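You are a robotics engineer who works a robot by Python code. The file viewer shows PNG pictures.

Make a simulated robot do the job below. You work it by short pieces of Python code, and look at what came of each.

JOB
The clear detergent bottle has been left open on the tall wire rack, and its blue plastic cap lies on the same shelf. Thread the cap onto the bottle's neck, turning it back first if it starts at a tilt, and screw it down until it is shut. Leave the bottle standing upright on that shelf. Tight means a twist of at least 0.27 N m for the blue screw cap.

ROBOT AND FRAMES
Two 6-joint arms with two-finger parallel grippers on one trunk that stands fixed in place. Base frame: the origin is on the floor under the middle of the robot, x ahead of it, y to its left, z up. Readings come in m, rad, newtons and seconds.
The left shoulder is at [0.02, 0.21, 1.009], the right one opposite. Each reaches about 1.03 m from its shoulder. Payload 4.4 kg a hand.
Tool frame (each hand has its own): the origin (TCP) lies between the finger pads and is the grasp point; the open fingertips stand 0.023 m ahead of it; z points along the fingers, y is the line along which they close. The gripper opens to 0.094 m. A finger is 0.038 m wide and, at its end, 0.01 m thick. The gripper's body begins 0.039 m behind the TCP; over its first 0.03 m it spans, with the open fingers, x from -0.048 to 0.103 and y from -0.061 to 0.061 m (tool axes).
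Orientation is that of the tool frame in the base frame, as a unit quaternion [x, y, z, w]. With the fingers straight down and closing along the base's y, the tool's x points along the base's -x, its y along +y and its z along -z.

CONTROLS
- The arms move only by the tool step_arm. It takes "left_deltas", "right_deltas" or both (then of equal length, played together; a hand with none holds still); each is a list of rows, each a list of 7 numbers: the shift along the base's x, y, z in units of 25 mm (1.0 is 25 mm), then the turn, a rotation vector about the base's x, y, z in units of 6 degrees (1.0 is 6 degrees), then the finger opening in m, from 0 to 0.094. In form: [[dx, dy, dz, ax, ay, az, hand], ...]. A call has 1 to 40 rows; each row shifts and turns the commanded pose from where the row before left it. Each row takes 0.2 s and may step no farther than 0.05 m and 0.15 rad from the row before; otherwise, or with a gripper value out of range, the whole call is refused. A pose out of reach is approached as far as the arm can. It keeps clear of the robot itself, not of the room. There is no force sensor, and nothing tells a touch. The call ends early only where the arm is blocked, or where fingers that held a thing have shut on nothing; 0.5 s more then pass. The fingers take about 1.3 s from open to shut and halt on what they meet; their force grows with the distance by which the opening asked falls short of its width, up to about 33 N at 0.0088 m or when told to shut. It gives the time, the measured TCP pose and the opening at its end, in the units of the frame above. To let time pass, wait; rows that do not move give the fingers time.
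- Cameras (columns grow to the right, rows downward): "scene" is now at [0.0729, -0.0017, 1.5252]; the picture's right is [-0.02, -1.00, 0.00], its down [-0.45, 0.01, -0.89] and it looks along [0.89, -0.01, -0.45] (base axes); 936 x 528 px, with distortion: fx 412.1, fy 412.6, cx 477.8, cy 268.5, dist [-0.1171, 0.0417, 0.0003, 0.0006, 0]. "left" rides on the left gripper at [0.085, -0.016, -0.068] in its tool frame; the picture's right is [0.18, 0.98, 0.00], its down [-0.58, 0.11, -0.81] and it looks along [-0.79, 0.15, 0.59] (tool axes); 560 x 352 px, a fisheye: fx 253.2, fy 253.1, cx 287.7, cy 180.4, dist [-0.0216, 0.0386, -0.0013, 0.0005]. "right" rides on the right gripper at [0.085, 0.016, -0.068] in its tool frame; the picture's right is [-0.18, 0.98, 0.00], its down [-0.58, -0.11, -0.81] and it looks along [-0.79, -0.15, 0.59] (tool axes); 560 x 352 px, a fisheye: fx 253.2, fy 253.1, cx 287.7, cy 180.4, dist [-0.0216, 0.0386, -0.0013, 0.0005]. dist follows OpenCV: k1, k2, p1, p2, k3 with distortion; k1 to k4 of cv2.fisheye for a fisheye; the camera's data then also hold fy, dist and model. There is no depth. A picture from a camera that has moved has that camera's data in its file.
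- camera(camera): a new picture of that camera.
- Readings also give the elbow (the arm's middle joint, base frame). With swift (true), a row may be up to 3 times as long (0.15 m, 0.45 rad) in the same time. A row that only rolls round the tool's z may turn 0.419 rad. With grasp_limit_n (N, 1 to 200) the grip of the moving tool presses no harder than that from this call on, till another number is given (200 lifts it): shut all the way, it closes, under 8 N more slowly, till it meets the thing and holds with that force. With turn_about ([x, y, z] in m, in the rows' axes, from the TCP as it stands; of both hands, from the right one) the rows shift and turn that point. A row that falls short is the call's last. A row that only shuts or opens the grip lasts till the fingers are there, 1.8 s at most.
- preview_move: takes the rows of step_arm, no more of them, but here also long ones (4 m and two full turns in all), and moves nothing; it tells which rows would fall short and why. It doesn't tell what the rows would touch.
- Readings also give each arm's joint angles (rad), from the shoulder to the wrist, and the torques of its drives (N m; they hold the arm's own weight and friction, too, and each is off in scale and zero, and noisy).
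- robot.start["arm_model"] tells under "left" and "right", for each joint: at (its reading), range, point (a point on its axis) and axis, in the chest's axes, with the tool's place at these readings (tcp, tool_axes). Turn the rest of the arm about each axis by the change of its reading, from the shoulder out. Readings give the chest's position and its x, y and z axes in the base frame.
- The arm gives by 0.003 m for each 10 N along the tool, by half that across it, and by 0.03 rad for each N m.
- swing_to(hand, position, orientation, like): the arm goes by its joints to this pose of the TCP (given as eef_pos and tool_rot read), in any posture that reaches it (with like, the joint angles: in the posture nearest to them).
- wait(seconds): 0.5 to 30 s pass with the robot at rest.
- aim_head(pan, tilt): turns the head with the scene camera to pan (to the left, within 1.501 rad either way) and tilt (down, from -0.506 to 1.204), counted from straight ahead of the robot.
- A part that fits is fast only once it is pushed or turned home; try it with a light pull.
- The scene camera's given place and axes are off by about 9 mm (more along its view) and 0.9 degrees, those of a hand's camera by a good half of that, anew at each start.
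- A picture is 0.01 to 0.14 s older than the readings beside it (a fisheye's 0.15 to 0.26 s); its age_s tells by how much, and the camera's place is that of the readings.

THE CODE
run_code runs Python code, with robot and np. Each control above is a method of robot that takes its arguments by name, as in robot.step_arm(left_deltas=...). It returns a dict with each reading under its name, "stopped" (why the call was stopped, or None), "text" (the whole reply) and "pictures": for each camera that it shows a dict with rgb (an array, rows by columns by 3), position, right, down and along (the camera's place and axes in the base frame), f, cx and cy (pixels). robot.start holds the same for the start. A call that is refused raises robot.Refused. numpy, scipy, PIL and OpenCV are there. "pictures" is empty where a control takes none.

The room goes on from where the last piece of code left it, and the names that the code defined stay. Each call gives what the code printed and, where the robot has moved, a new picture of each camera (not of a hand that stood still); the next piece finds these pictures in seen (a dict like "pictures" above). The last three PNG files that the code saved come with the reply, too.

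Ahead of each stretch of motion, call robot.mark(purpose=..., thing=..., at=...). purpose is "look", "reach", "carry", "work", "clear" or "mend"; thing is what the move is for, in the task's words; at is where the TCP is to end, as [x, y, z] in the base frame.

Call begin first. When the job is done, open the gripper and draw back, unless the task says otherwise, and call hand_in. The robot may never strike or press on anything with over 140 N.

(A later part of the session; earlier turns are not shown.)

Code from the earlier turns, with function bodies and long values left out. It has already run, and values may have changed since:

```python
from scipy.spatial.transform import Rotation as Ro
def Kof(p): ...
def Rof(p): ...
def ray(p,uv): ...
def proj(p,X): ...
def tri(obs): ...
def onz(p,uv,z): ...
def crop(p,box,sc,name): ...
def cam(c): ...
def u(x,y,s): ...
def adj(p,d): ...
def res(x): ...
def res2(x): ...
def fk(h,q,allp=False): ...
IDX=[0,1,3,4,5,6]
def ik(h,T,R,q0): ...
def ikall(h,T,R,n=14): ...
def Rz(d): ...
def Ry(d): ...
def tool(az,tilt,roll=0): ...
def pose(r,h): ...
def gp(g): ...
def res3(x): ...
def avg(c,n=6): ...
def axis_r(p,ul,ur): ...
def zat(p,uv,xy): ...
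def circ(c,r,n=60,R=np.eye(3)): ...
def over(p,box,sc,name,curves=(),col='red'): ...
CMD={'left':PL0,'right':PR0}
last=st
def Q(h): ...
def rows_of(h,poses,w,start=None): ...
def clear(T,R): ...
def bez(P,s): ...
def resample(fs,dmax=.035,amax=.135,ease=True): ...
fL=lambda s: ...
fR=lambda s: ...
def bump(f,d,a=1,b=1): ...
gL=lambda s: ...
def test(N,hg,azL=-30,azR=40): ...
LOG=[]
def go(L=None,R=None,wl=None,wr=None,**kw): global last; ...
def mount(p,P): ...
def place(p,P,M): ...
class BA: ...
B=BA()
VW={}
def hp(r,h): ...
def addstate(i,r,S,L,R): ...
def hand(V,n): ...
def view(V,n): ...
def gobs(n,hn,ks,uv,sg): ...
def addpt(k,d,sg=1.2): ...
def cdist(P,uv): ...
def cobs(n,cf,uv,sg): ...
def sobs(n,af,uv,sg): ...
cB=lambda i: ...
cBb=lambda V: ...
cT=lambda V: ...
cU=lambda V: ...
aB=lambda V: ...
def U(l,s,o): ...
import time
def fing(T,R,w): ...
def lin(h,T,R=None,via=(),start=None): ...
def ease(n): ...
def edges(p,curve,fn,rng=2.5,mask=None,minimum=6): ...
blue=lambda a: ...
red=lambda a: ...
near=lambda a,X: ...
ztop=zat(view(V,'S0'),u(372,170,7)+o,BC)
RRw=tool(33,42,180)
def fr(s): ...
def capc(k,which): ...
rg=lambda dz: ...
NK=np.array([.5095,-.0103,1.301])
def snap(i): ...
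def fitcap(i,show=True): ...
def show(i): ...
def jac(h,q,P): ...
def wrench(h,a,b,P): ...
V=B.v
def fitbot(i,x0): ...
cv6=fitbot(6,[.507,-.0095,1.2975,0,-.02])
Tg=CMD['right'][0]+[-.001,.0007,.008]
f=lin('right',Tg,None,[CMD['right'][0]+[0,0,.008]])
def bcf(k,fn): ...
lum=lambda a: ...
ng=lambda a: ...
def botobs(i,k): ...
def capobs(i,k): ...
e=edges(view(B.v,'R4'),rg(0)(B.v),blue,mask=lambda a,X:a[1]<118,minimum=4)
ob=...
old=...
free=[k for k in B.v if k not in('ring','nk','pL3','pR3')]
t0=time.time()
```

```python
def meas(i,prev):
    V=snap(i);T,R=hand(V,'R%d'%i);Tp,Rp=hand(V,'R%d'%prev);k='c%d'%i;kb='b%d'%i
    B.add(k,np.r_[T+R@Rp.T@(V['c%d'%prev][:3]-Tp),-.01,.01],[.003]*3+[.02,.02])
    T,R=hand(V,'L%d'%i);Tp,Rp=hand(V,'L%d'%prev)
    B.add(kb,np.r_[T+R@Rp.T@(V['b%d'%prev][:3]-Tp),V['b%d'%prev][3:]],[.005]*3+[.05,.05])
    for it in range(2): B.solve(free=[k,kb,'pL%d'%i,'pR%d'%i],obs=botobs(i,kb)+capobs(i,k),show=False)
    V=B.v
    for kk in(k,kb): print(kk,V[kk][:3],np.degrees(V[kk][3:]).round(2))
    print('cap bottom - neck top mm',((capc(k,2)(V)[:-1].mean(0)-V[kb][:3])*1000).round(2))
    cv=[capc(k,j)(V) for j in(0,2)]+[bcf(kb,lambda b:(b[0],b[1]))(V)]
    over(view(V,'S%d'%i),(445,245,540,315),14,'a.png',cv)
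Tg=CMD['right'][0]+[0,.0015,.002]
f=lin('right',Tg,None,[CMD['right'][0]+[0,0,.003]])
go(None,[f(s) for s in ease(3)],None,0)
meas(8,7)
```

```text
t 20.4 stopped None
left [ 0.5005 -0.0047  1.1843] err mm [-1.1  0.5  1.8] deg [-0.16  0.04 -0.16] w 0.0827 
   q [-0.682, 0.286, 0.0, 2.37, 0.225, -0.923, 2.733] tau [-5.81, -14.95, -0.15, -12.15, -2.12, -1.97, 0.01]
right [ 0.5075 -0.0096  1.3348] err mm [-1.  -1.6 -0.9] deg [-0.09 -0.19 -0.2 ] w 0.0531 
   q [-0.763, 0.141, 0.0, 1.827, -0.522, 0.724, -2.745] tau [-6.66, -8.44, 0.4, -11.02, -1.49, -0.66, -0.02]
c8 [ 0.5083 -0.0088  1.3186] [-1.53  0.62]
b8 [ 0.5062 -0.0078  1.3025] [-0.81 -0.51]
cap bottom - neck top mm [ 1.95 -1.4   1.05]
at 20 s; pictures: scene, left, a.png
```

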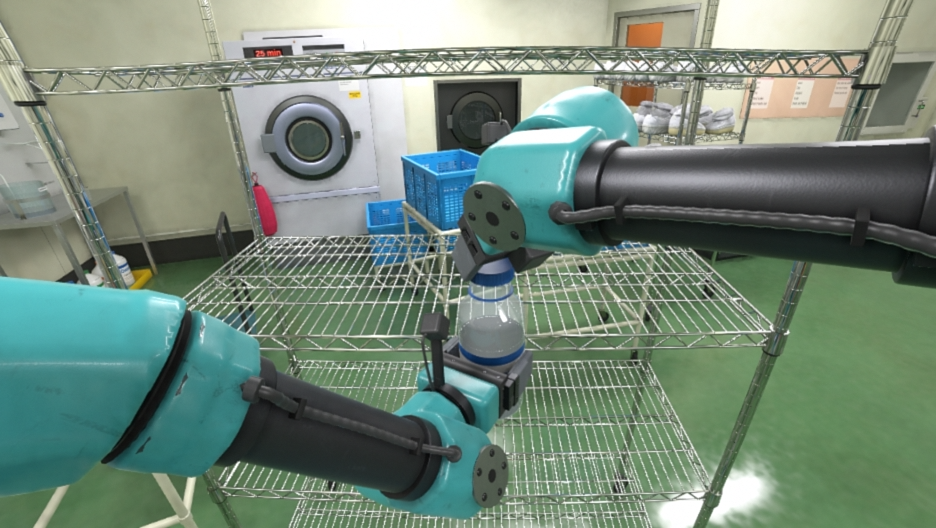

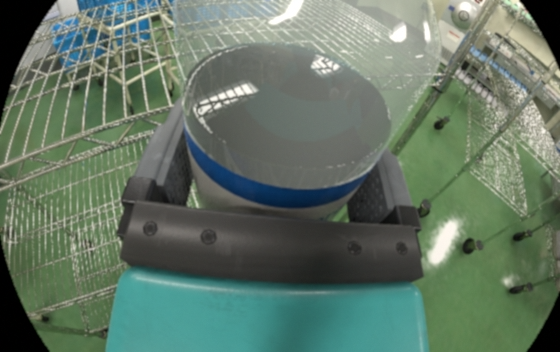

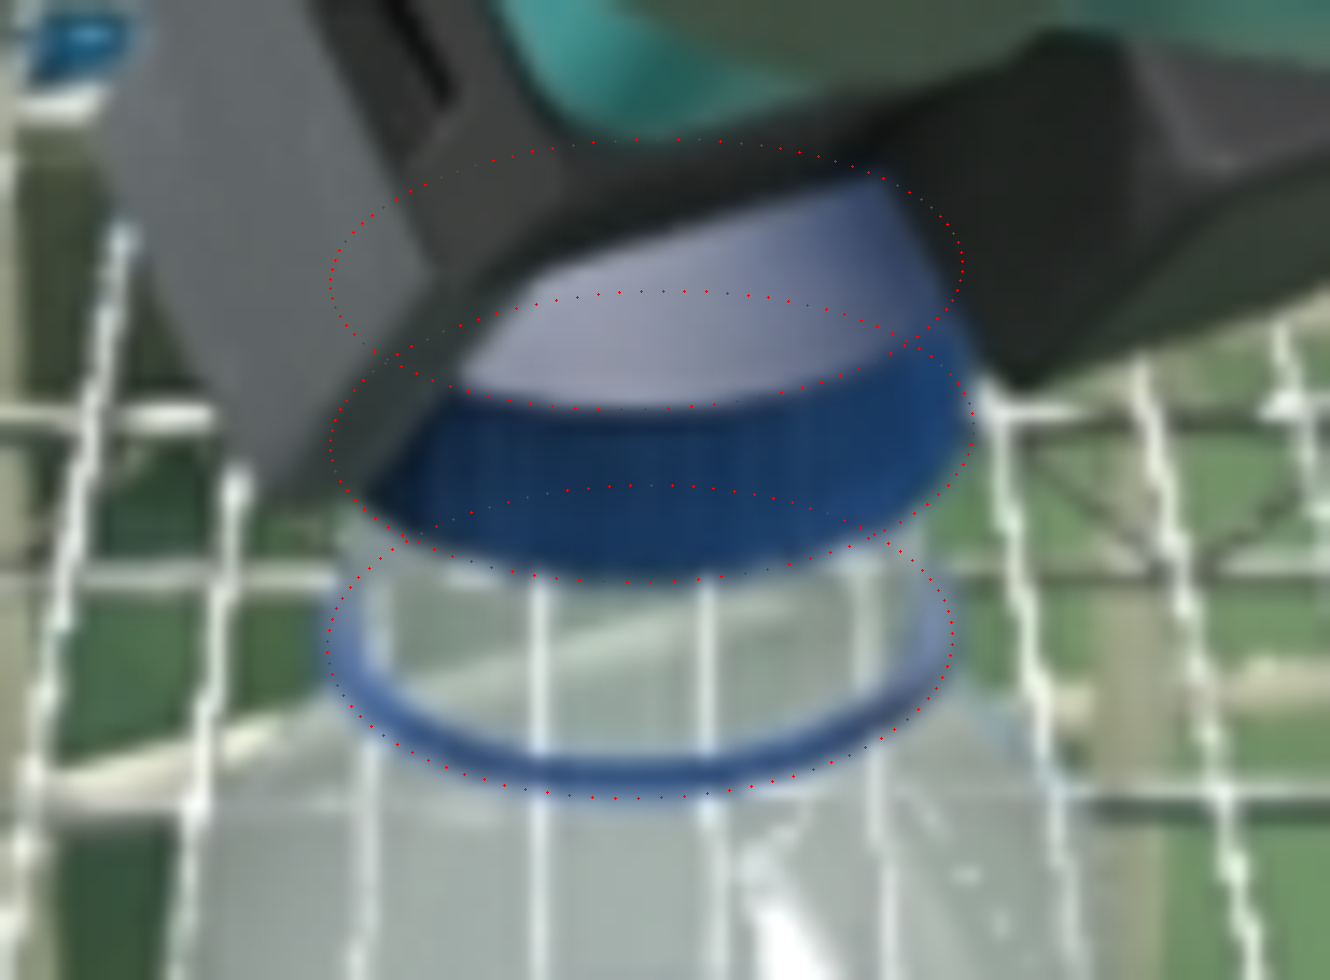

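```python
T0_=CMD['right'][0];d=np.array([-.0023,.0012,0])
go(None,[(T0_+d*a+[0,0,z],RRw) for a,z in((.6,0),(1,0),(1,-.001),(1,-.0025),(1,-.0035))],None,0)
meas(9,8)
```

```text
t 21.5 stopped None
left [ 0.5007 -0.0047  1.1843] err mm [-0.9  0.5  1.8] deg [-0.16  0.04 -0.16] w 0.0827 
   q [-0.682, 0.286, 0.0, 2.37, 0.225, -0.923, 2.733] tau [-5.98, -15.06, -0.2, -12.01, -2.1, -2.02, 0.02]
right [ 0.5056 -0.0067  1.3328] err mm [-0.6  0.1  0.6] deg [-0.09 -0.19 -0.2 ] w 0.0531 
   q [-0.766, 0.14, 0.0, 1.84, -0.529, 0.717, -2.735] tau [-6.34, -8.03, 0.35, -11.47, -1.41, -0.59, -0.07]
c9 [ 0.5062 -0.0069  1.316 ] [-0.81  0.63]
b9 [ 0.5071 -0.0077  1.3021] [-0.73 -0.29]
cap bottom - neck top mm [-1.02  0.63 -1.02]
at 22 s; pictures: scene, a.png
```

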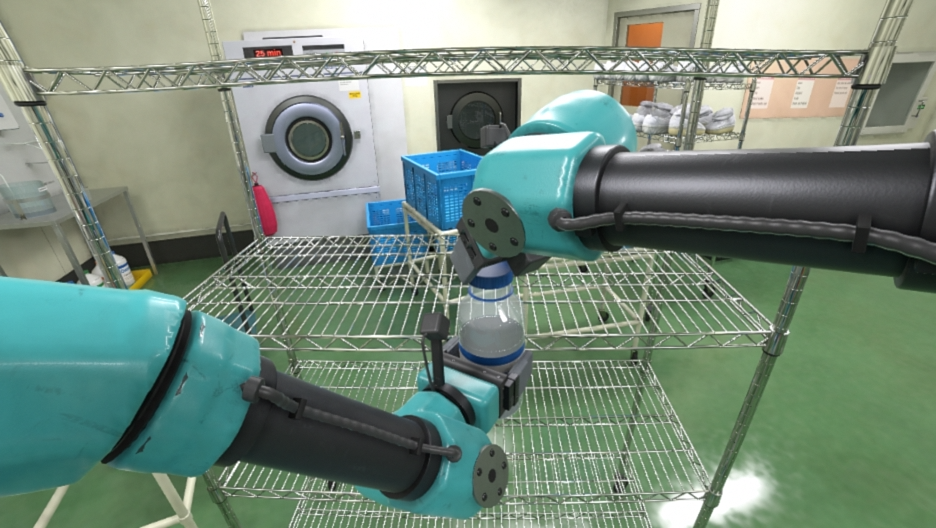

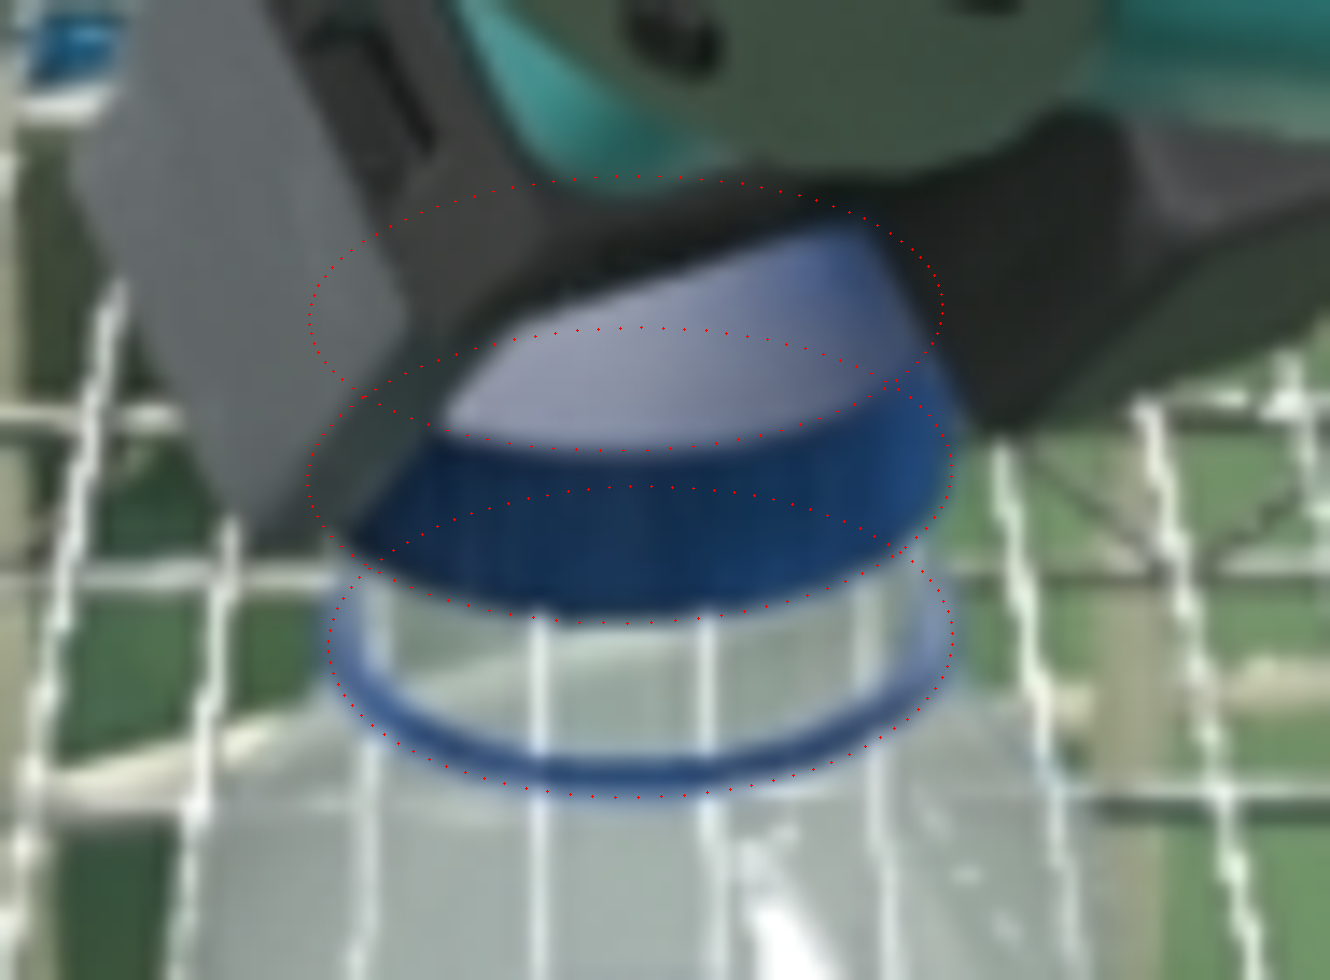

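```python
BASE=LOG[-1]
def load(r=None):
    r=r or last
    a=np.array(r['left_joint torques'])-np.array(BASE['left_joint torques'])
    J=jac('left',r['left_joint angles'],B.v['b9'][:3])[:,2]
    return float(-(a[IDX]@J)/(J@J))
for i in range(4):
    T0_=CMD['right'][0]
    go(None,[(T0_+[0,0,z],RRw) for z in(-.0015,-.003)],None,0)
    print('Fz on bottle',load())
    if load()<-1.5: break
meas(10,9)
```

```text
t 22.2 stopped None
left [ 0.5007 -0.0047  1.1843] err mm [-0.9  0.5  1.8] deg [-0.16  0.04 -0.16] w 0.0827 
   q [-0.682, 0.286, 0.0, 2.37, 0.225, -0.923, 2.733] tau [-5.98, -15.06, -0.12, -12.11, -2.11, -2.01, 0.0]
right [ 0.507  -0.0075  1.3281] err mm [ 0.8 -0.7 -1.1] deg [-0.05 -0.18 -0.3 ] w 0.0531 
   q [-0.763, 0.141, 0.0, 1.85, -0.534, 0.707, -2.73] tau [-6.41, -8.36, 0.57, -11.29, -1.37, -0.64, -0.05]
Fz on bottle -0.08556495443734151
t 23.1 stopped None
left [ 0.5002 -0.0047  1.1827] err mm [-1.4  0.5  0.2] deg [-0.19  0.22 -0.08] w 0.0828 
   q [-0.682, 0.284, 0.0, 2.37, 0.227, -0.92, 2.733] tau [-6.78, -14.1, -0.11, -12.06, -2.2, -1.96, -0.14]
right [ 0.506  -0.0078  1.325 ] err mm [-0.2 -1.  -1.2] deg [-0.65 -0.2  -0.42] w 0.0531 
   q [-0.761, 0.143, 0.0, 1.855, -0.543, 0.703, -2.728] tau [-8.14, -8.13, 0.45, -11.77, -1.23, -0.9, 0.31]
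Fz on bottle 0.6482575337034459
t 23.7 stopped None
left [ 0.5017 -0.0045  1.1815] err mm [ 0.1  0.7 -1. ] deg [-0.23  0.4  -0.35] w 0.0827 
   q [-0.681, 0.286, 0.0, 2.372, 0.227, -0.92, 2.735] tau [-7.96, -15.75, -0.16, -13.53, -2.88, -2.47, -0.13]
right [ 0.5066 -0.0078  1.3244] err mm [ 0.4 -1.   1.2] deg [-0.83 -0.41 -0.13] w 0.0531 
   q [-0.761, 0.143, 0.0, 1.861, -0.55, 0.702, -2.724] tau [-7.13, -6.29, 0.57, -9.24, -0.64, -0.84, 0.31]
Fz on bottle -3.001790674776006
c10 [ 0.5077 -0.0077  1.3076] [-2.26  0.36]
b10 [ 0.5091 -0.0074  1.3008] [-0.63  0.84]
cap bottom - neck top mm [-1.49 -0.86 -8.13]
at 24 s; pictures: scene, right, left, a.png
```

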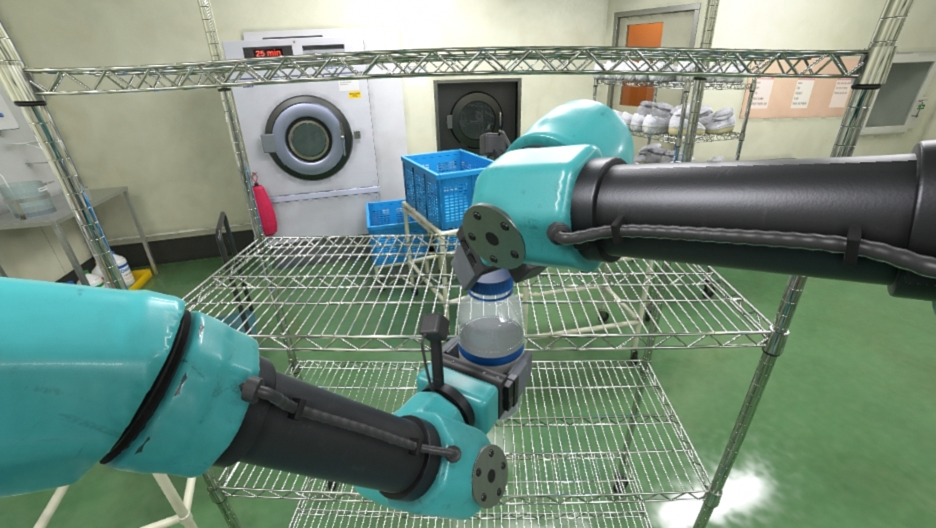

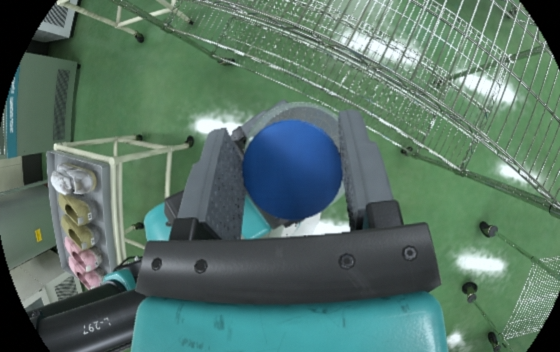

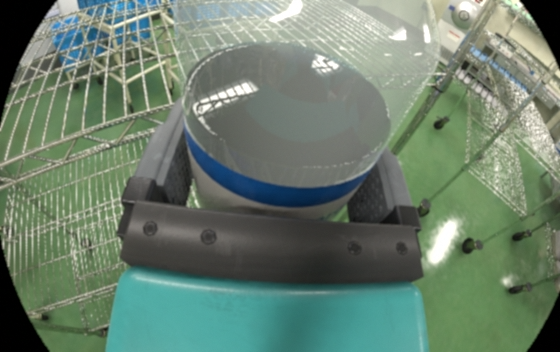

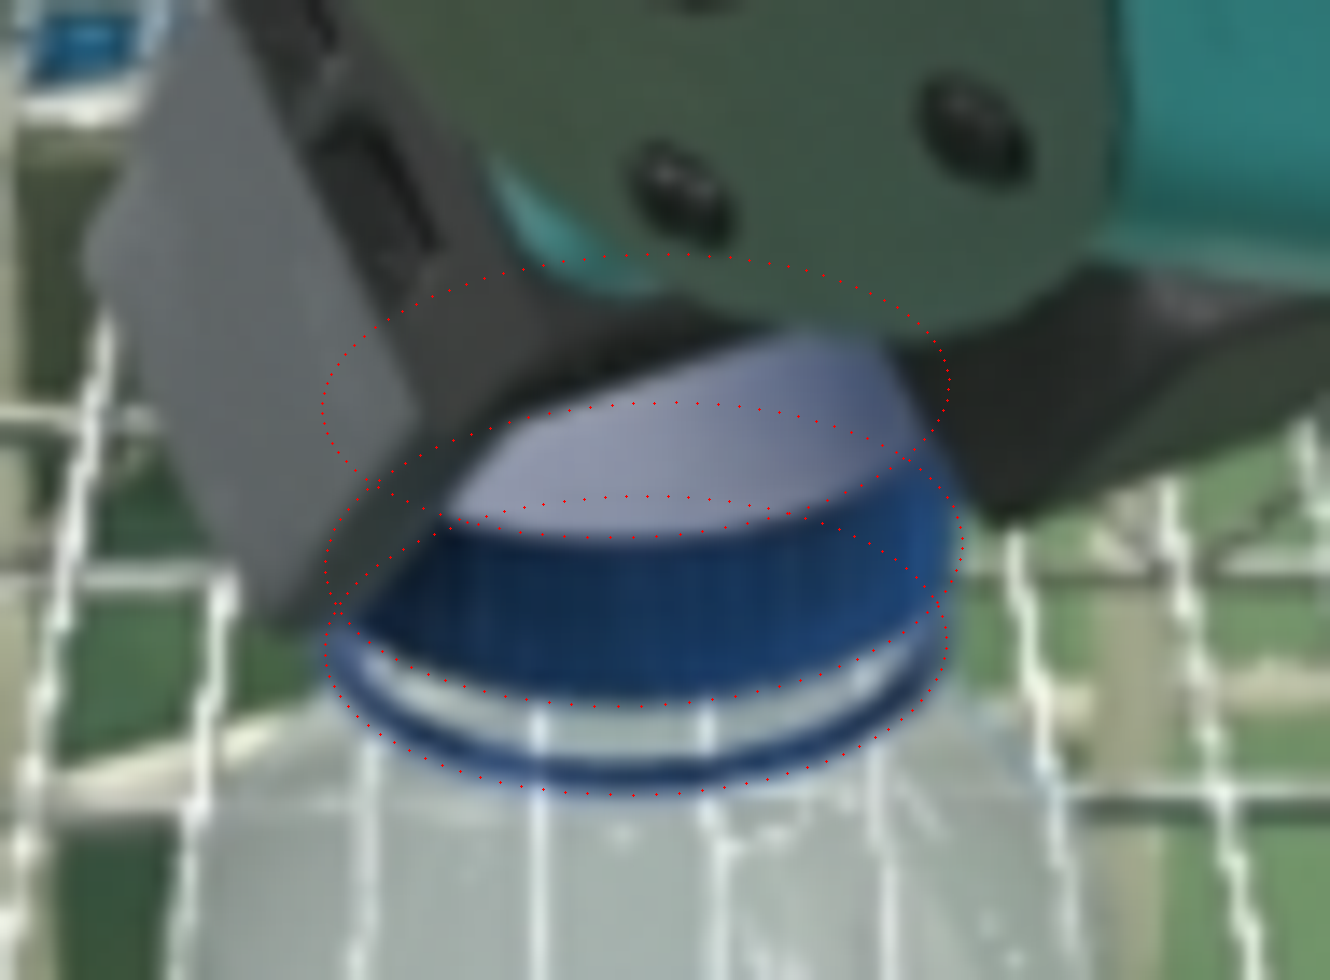

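```python
CT=np.array([.5075,-.0075,1.3092])
T0_,R0_=CMD['right'];c0=T0_+R0_@[-.019,0,.023]
def freg(s):
    R=tool(33-18*s,42*(1-s),180)
    low=(R@[-.019,0,.023])[2]
    xy=(c0[:2]+(CT[:2]-c0[:2])*s)-(R@[-.019*(1-s),0,.023])[:2]
    return np.array([*xy,c0[2]+(CT[2]-.012-c0[2])*min(1,3*s)-low]),R
pr=[(T0_+[0,0,.0015],R0_)]+[freg(s) for s in ease(9)]
print(pr[-1][0],ik('right',*pr[-1],Q('right')))
t=robot.preview_move(right_deltas=rows_of('right',pr+[(pr[-1][0],tool(15-a,0,180)) for a in(100,200,300)],.07))['text'];print(t)
if t.startswith('every'):
    robot.mark(purpose='reach',thing='blue cap, from above for screwing',at=[float(x) for x in pr[-1][0]])
    go(None,[(T0_,R0_)]+pr[1:],None,.07)
    V=snap(11)
    crop(VW['S11'],(430,230,560,330),11,'a.png');crop(VW['R11'],(180,60,400,240),7,'b.png')
```

```text
[ 0.5075 -0.0075  1.3202] (array([-0.7457,  0.4153,  0.    ,  1.3717, -0.2547,  1.5965, -2.6332]), np.float64(1.2900093819772318e-10))
every row is in reach
t 26.5 stopped None
left [ 0.5011 -0.005   1.1827] err mm [-0.5  0.2  0.2] deg [-0.23  0.06 -0.08] w 0.0827 
   q [-0.682, 0.286, 0.0, 2.37, 0.225, -0.923, 2.733] tau [-5.84, -14.96, -0.18, -11.93, -2.2, -2.04, 0.04]
right [ 0.5074 -0.0087  1.3198] err mm [-0.1 -1.2 -0.4] deg [-0.13  0.1  -0.3 ] w 0.07 
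   q [-0.745, 0.415, 0.0, 1.372, -0.257, 1.6, -2.632] tau [-8.97, -14.91, 0.36, -10.69, -1.21, -0.01, -0.1]
at 27 s; pictures: scene, right, left, a.png, b.png
```

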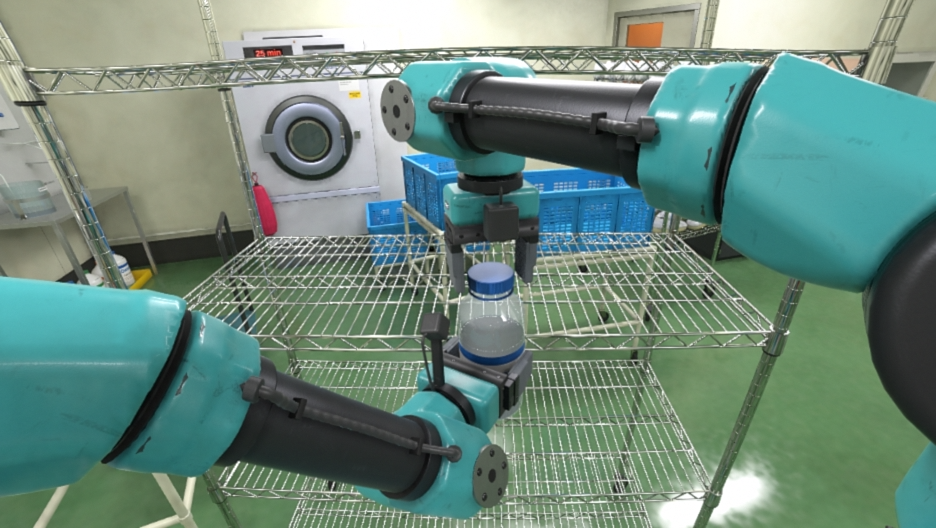

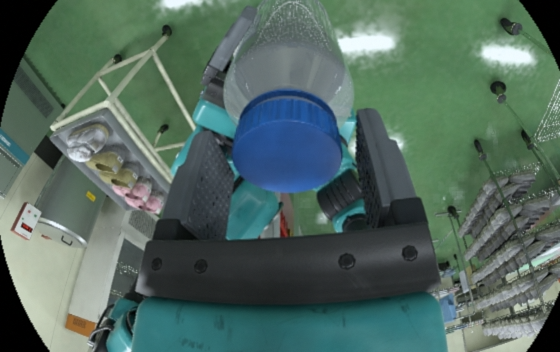

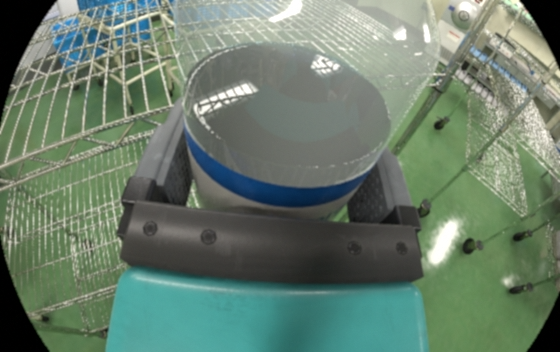

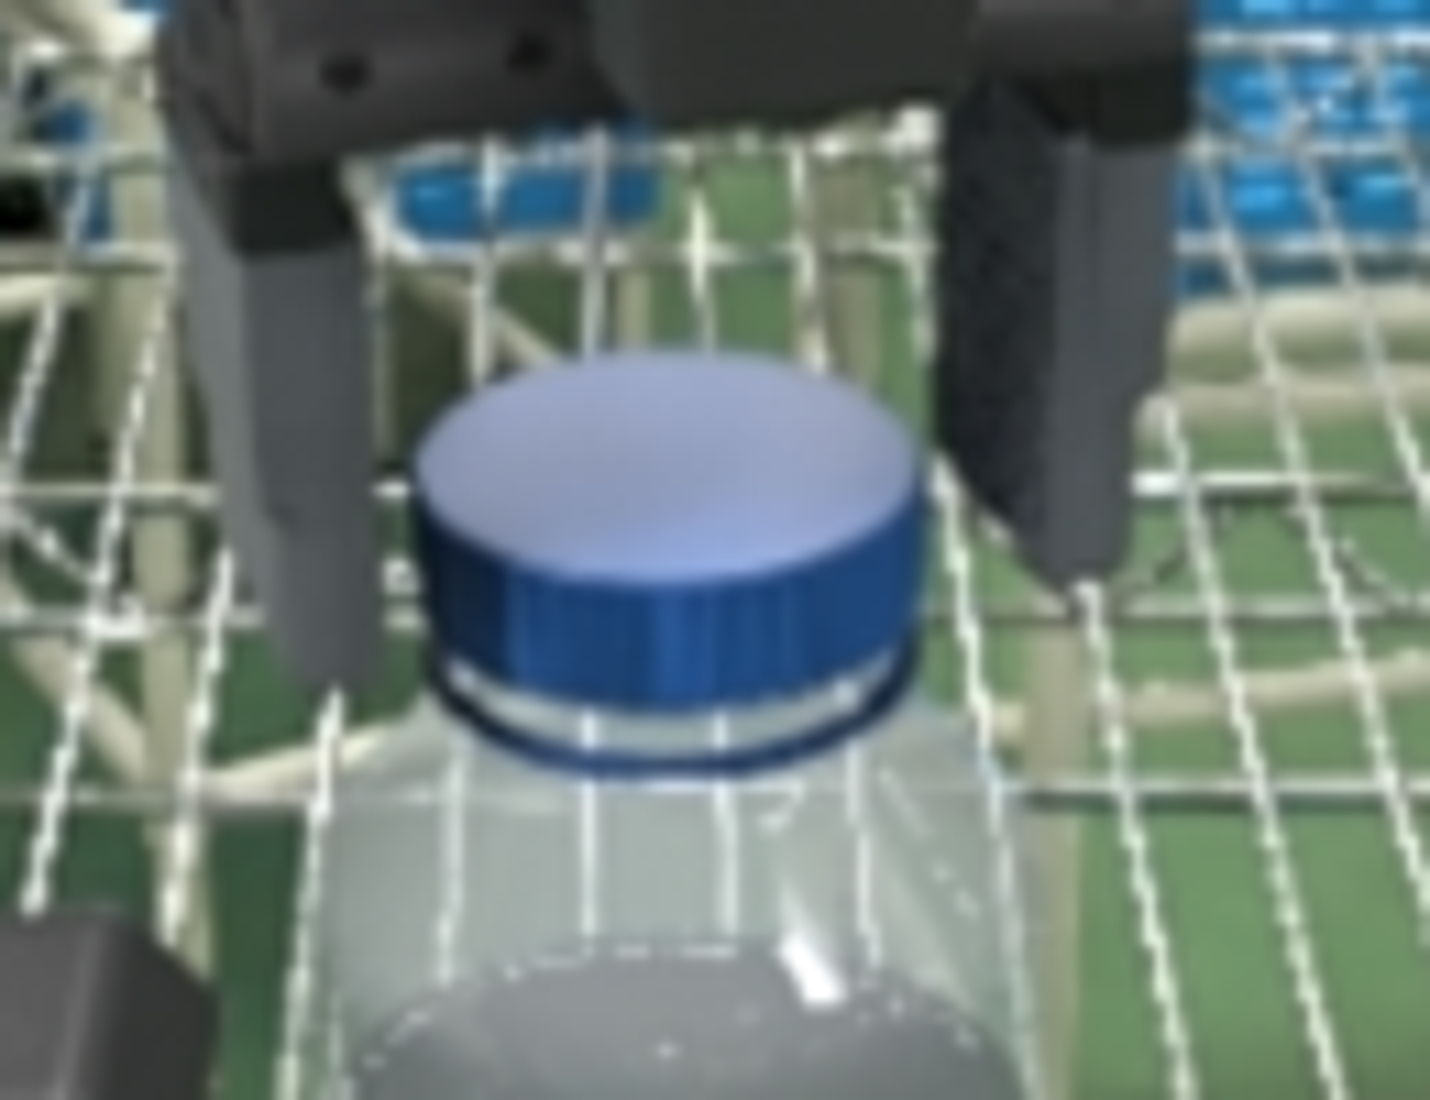

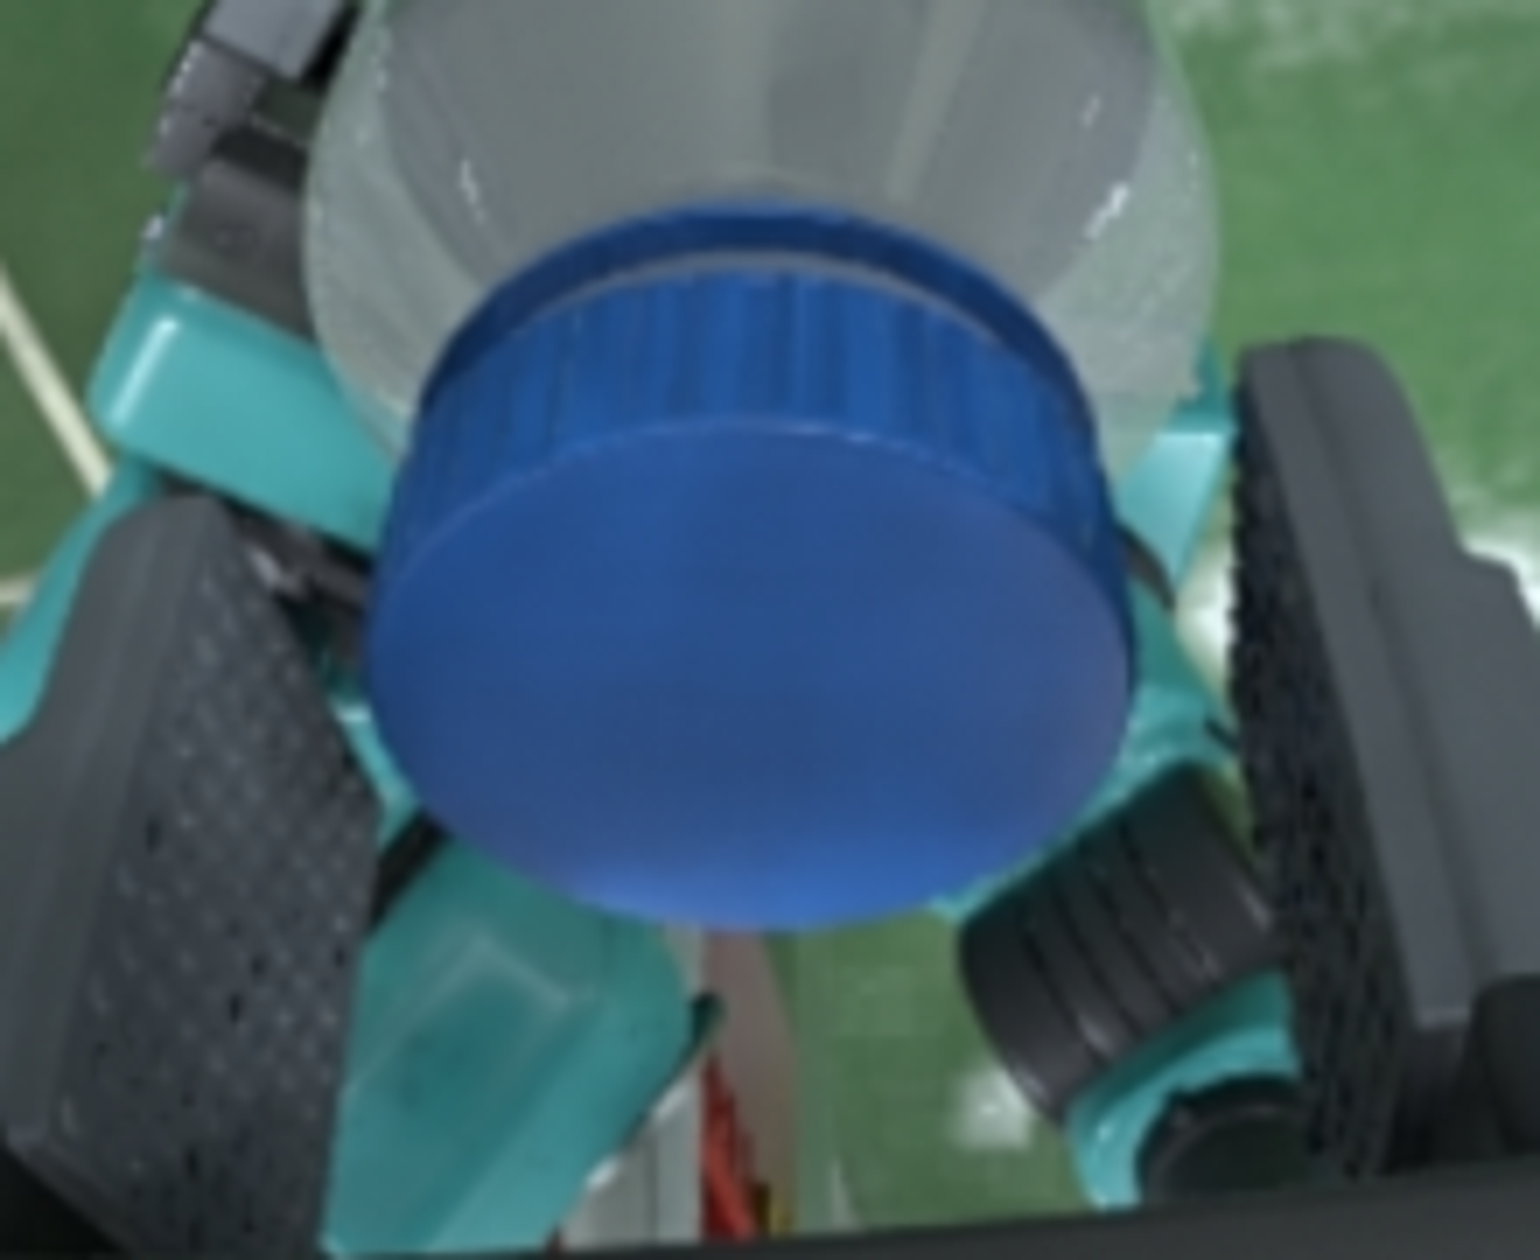

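```python
def side(p,cu,th):
    ce=cu[:-1].mean(0);dd=(p['position']-ce)[:2];dd/=np.linalg.norm(dd)
    return lambda a,X:th[0]<(X-ce)[:2]@dd/np.linalg.norm(X-ce)<th[1]
def fit2(i,c0,b0,full=True):
    k='c%d'%i;kb='b%d'%i
    B.add(k,c0,[.003]*3+[.05,.05]);B.add(kb,b0,[.004]*3+[.05,.05])
    for it in range(3):
        ob=[]
        L=[('S',capc(k,0),red,(.35,2)),('S',capc(k,2),red,(.5,2)),('R',capc(k,1),blue,(-2,0)),('R',bcf(kb,lambda b:(b[0],b[1])),red,(.5,2)),('S',bcf(kb,lambda b:(b[0],b[1])),red,(.4,2)),
           ('L',bcf(kb,lambda b:(b[5],b[7])),red,(.6,2)),('L',bcf(kb,lambda b:(b[6],b[7])),red,(.6,2)),('S',bcf(kb,lambda b:(b[5],b[7])),red,(.3,2))]
        if full: L+=[('S',capc(k,0),blue,(-2,-.2)),('R',capc(k,2),red,(.8,2))]
        for j,(c_,f,ch,th) in enumerate(L):
            n=c_+str(i);p=view(B.v,n);cu=f(B.v);e=edges(p,cu,ch,rng=(1.5 if c_=='S' or it else 4),mask=side(p,cu,th),minimum=4)
            if len(e) and not(it==0 and j==9): B.obs['t%d'%j]=cobs(n,f,e,.6);ob.append('t%d'%j)
        B.solve(free=[k,kb,'pL%d'%i,'pR%d'%i],obs=ob,show=it==2)
    V=B.v
    for kk in(k,kb): print(kk,V[kk][:3],np.degrees(V[kk][3:]).round(2),np.degrees(B.sd[kk][3:]).round(2))
    T,R=hand(V,'R%d'%i);print('cap top - TCP',V[k][:3]-T,'cap top - neck',V[k][:3]-V[kb][:3])
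    cv=[capc(k,j)(V) for j in(0,2)]+[bcf(kb,lambda b:(b[0],b[1]))(V)]
    over(view(V,'S%d'%i),(445,245,540,315),12,'a.png',cv);over(view(V,'R%d'%i),(200,70,380,210),7,'b.png',cv)
fit2(11,[.507,-.0078,1.309,0,0],[.507,-.0078,1.302,-.01,0])
```

```text
cost 38.1884560760799 {'t0': 0.3, 't1': 0.3, 't2': 0.7, 't3': 0.8, 't4': 0.4, 't5': 0.2, 't6': 0.6, 't7': 0.3, 't8': 0.4, 't9': 1.0}
c11 [ 0.5067 -0.008   1.3095] [-0.96 -1.27] [0.3  0.24]
b11 [ 0.5072 -0.008   1.303 ] [-0.6   0.06] [0.21 0.24]
cap top - TCP [-0.0005  0.0001 -0.0093] cap top - neck [-0.0005  0.      0.0065]
at 27 s; pictures: a.png, b.png
```

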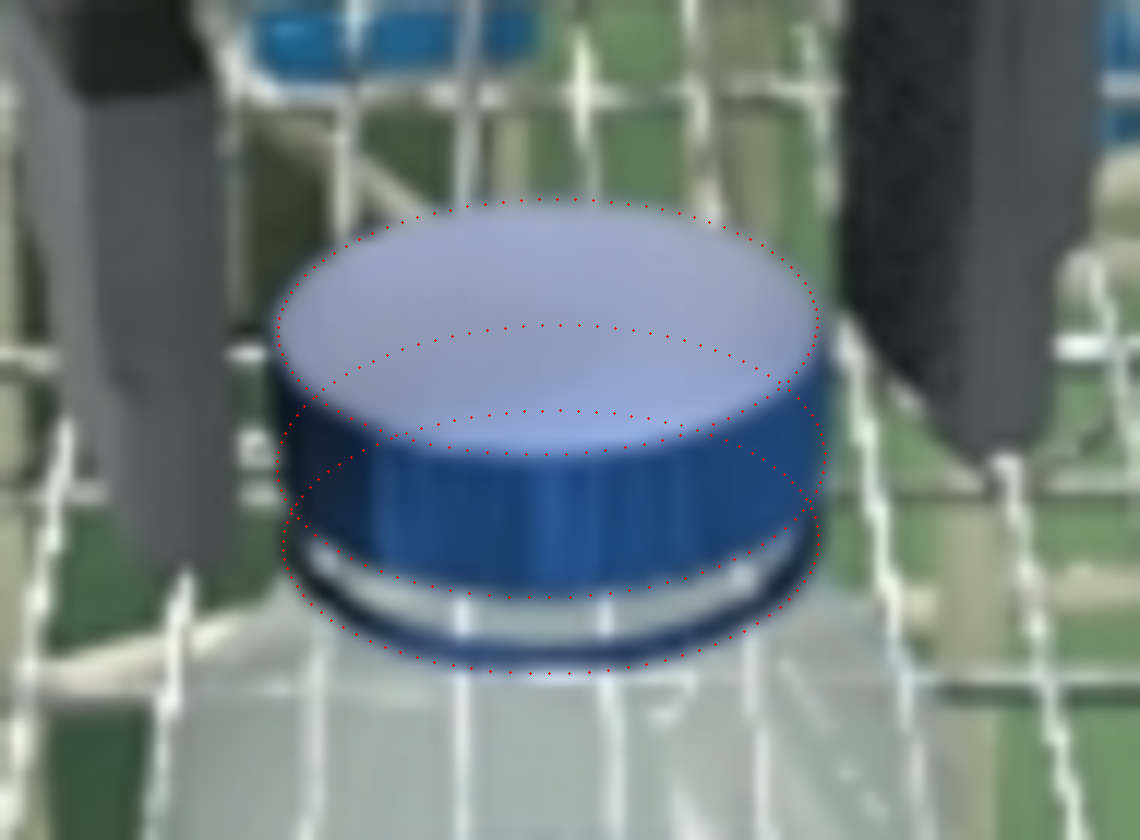

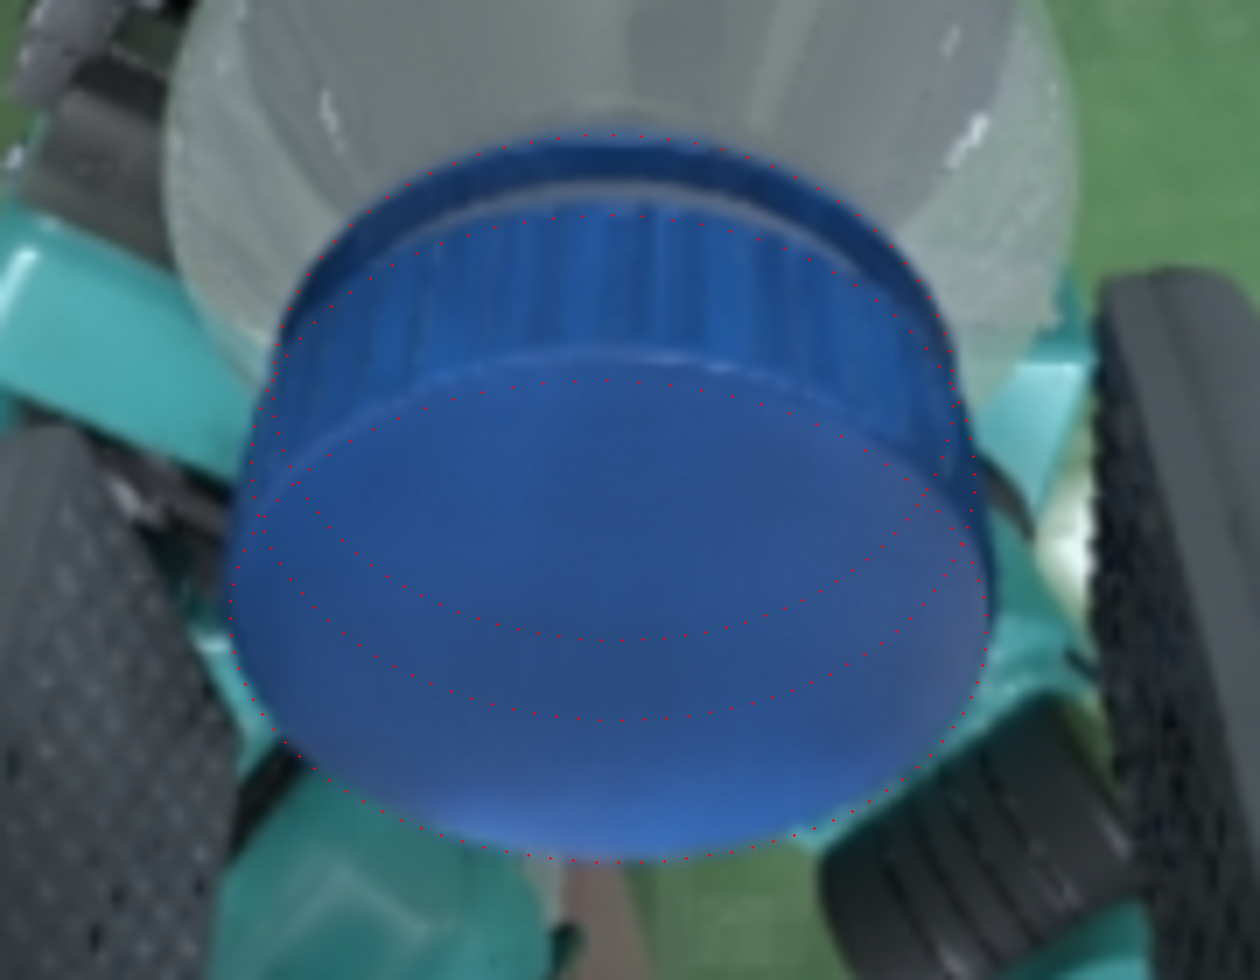

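```python
o11=[200,70]
B.obs['m1']=cobs('R11',capc('c11',0),U([(290,468),(360,412),(440,375),(530,354),(620,352),(720,367),(810,400),(890,455),(950,520)],7,o11),.4)
B.obs['m2']=cobs('R11',capc('c11',2),U([(440,244),(520,213),(620,202),(720,217),(800,250),(850,280)],7,o11),.4)
B.solve(free=['c11','b11','pL11','pR11','cs'],obs=['t%d'%j for j in range(9)]+['m1','m2'])
V=B.v
for kk in('c11','b11'): print(kk,V[kk][:3],np.degrees(V[kk][3:]).round(2))
T,R=hand(V,'R11');print(V['cs'],V['pR11'],V['c11'][:3]-T)
```

```text
cost 54.70138693644637 {'t0': 0.4, 't1': 0.3, 't2': 0.5, 't3': 0.9, 't4': 0.4, 't5': 0.2, 't6': 0.6, 't7': 0.3, 't8': 0.4, 'm1': 2.2, 'm2': 1.5}
c11 [ 0.5068 -0.0079  1.3095] [-1.28  0.18]
b11 [ 0.5072 -0.0081  1.303 ] [-0.53  0.01]
[0.0271 0.0272 0.0154] [ 0.0003  0.0006 -0.0003  0.0004 -0.0003 -0.    ] [-0.0009  0.0002 -0.0102]
at 27 s; pictures: none, as the robot has not moved
```

```python
AX=Ro.from_rotvec(np.radians([-.5,0,0])).as_matrix()
TS=CMD['right'][0]+[-.0006,.0002,.0005];AZ=15.
def vert(az): return AX@tool(az,0,180)
robot.mark(purpose='work',thing='blue cap: screw it down clockwise on the bottle neck',at=[float(x) for x in TS-[0,0,.004]])
go(None,[(TS,vert(AZ))]*2,None,[.066,0],grasp_limit_n=11)
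def turn(deg,step=15,pitch=.003,press=0):
    global AZ
    n=int(np.ceil(abs(deg)/step));v=np.r_[.5,np.ones(n-1),.5];s=np.cumsum(v)/v.sum();T=CMD['right'][0]
    P=[(T-AX[:,2]*(pitch*deg/360*a+press*min(1,3*a)),vert(AZ-deg*a)) for a in s]
    r=go(None,P,None,0);AZ-=deg;print('az',AZ,'twist',r['right_joint torques'][6],'Fz',round(load(),1));return r
turn(120,press=.0015)
V=snap(12);crop(VW['S12'],(430,230,560,330),9,'a.png');crop(VW['R12'],(180,60,400,240),5,'b.png')
```

```text
t 28.2 stopped None
left [ 0.5011 -0.0051  1.1827] err mm [-0.5  0.1  0.2] deg [-0.16  0.04 -0.16] w 0.0827 
   q [-0.682, 0.286, 0.0, 2.37, 0.225, -0.923, 2.733] tau [-6.04, -15.41, -0.17, -12.24, -2.01, -2.06, -0.03]
right [ 0.5071 -0.0084  1.3203] err mm [ 0.2 -1.1 -0.4] deg [-0.21  0.14 -0.18] w 0.0539 
   q [-0.747, 0.417, 0.0, 1.368, -0.26, 1.607, -2.63] tau [-8.72, -14.17, 0.38, -10.38, -1.29, -0.02, -0.06]
t 30.4 stopped None
left [ 0.4998 -0.0046  1.184 ] err mm [-1.8  0.6  1.5] deg [-0.09  0.28  0.18] w 0.0827 
   q [-0.686, 0.284, 0.0, 2.37, 0.237, -0.922, 2.726] tau [-5.86, -15.63, -0.32, -13.75, -2.4, -2.34, 0.02]
right [ 0.5069 -0.0075  1.3192] err mm [ 0.  -0.2  1. ] deg [ 0.25 -0.62 -0.11] w 0.0539 
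   q [-0.749, 0.41, 0.0, 1.384, -0.265, 1.585, -0.534] tau [-9.62, -13.36, 0.59, -9.05, -0.51, 0.4, -0.02]
az -105.0 twist -0.02 Fz -2.2
at 30 s; pictures: scene, right, left, a.png, b.png
```

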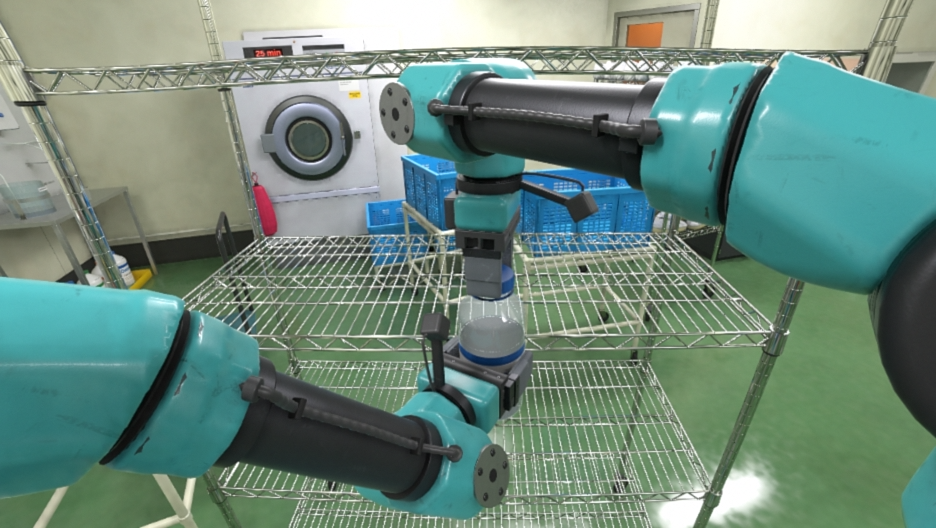

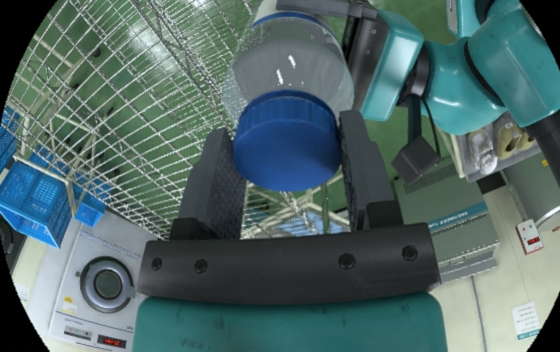

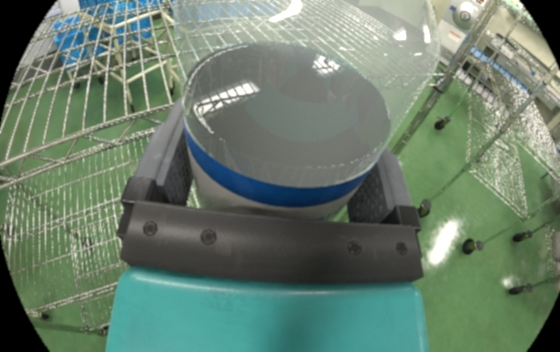

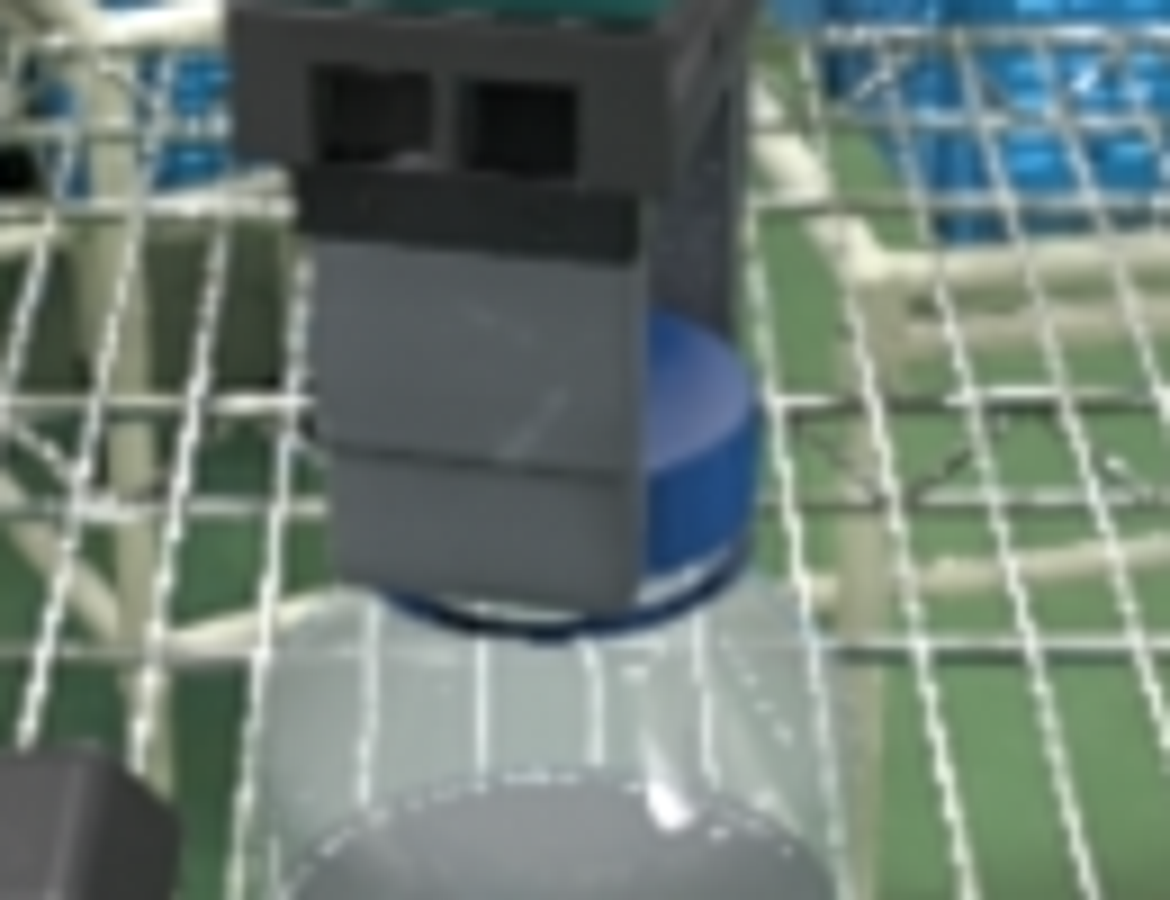

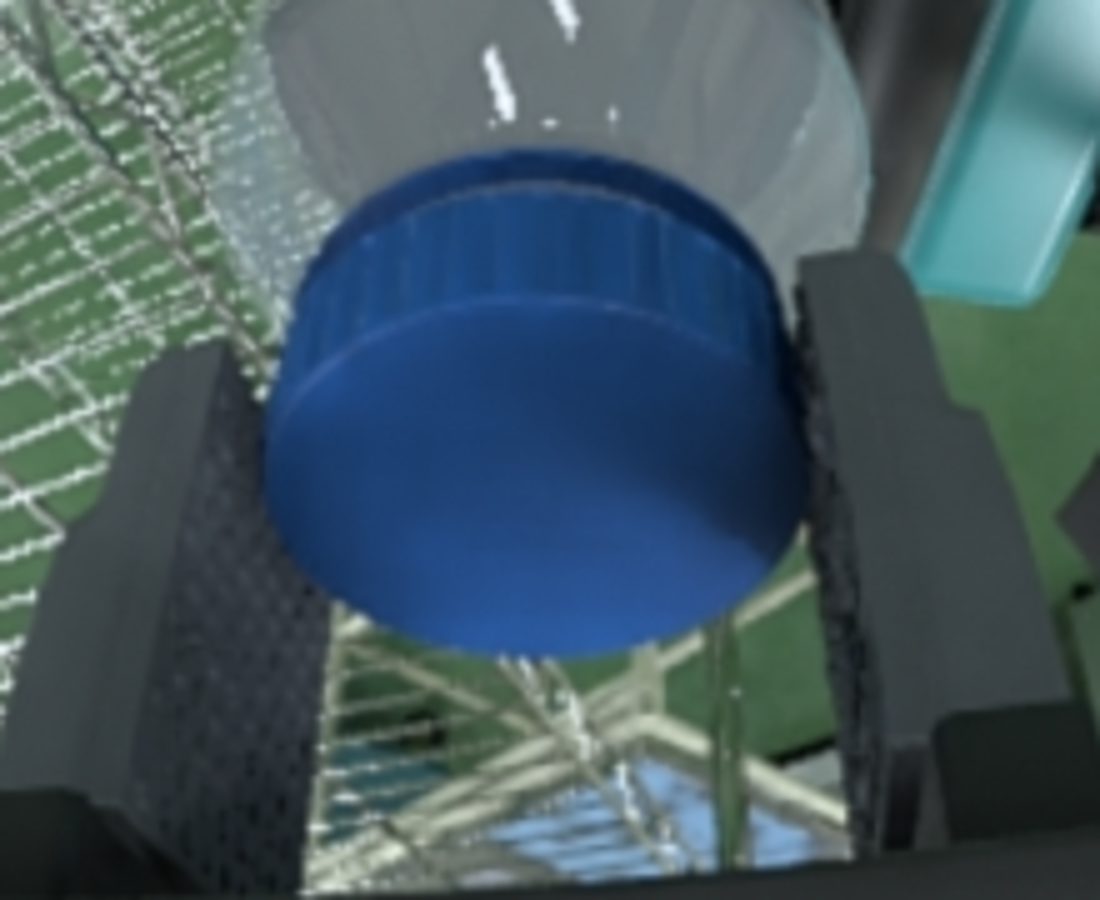

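```python
r_=turn(110)
if r_['right_joint torques'][6]<.15 and not r_['stopped']: r_=turn(85)
V=snap(13);crop(VW['S13'],(430,230,560,330),9,'a.png');crop(VW['R13'],(180,60,400,240),5,'b.png')
```

```text
t 32.6 stopped None
left [ 0.5002 -0.0047  1.1839] err mm [-1.4  0.5  1.4] deg [-0.31  0.08  0.16] w 0.0827 
   q [-0.686, 0.288, 0.0, 2.372, 0.234, -0.929, 2.731] tau [-6.67, -16.17, -0.22, -13.47, -2.43, -2.53, -0.04]
right [ 0.5076 -0.0093  1.3175] err mm [ 0.7 -2.   0.2] deg [-0.04 -0.19 -0.17] w 0.0535 
   q [-0.747, 0.415, 0.0, 1.381, -0.262, 1.595, 1.386] tau [-9.09, -13.45, 0.49, -8.91, -0.61, 0.09, 0.04]
az -215.0 twist 0.04 Fz -2.9
t 34.4 stopped None
left [ 0.5003 -0.0049  1.1845] err mm [-1.3  0.3  2. ] deg [-0.25  0.32 -0.49] w 0.0828 
   q [-0.681, 0.284, 0.0, 2.372, 0.216, -0.916, 2.74] tau [-6.19, -15.22, -0.11, -12.6, -1.75, -2.46, 0.0]
right [ 0.5073 -0.0094  1.317 ] err mm [ 0.4 -2.1  0.4] deg [-0.15 -0.24  0.67] w 0.054 
   q [-0.747, 0.414, 0.0, 1.384, -0.265, 1.59, 2.857] tau [-8.8, -14.54, 0.45, -9.85, -1.17, -0.07, 0.48]
az -300.0 twist 0.48 Fz -0.8
at 34 s; pictures: scene, right, left, a.png, b.png
```

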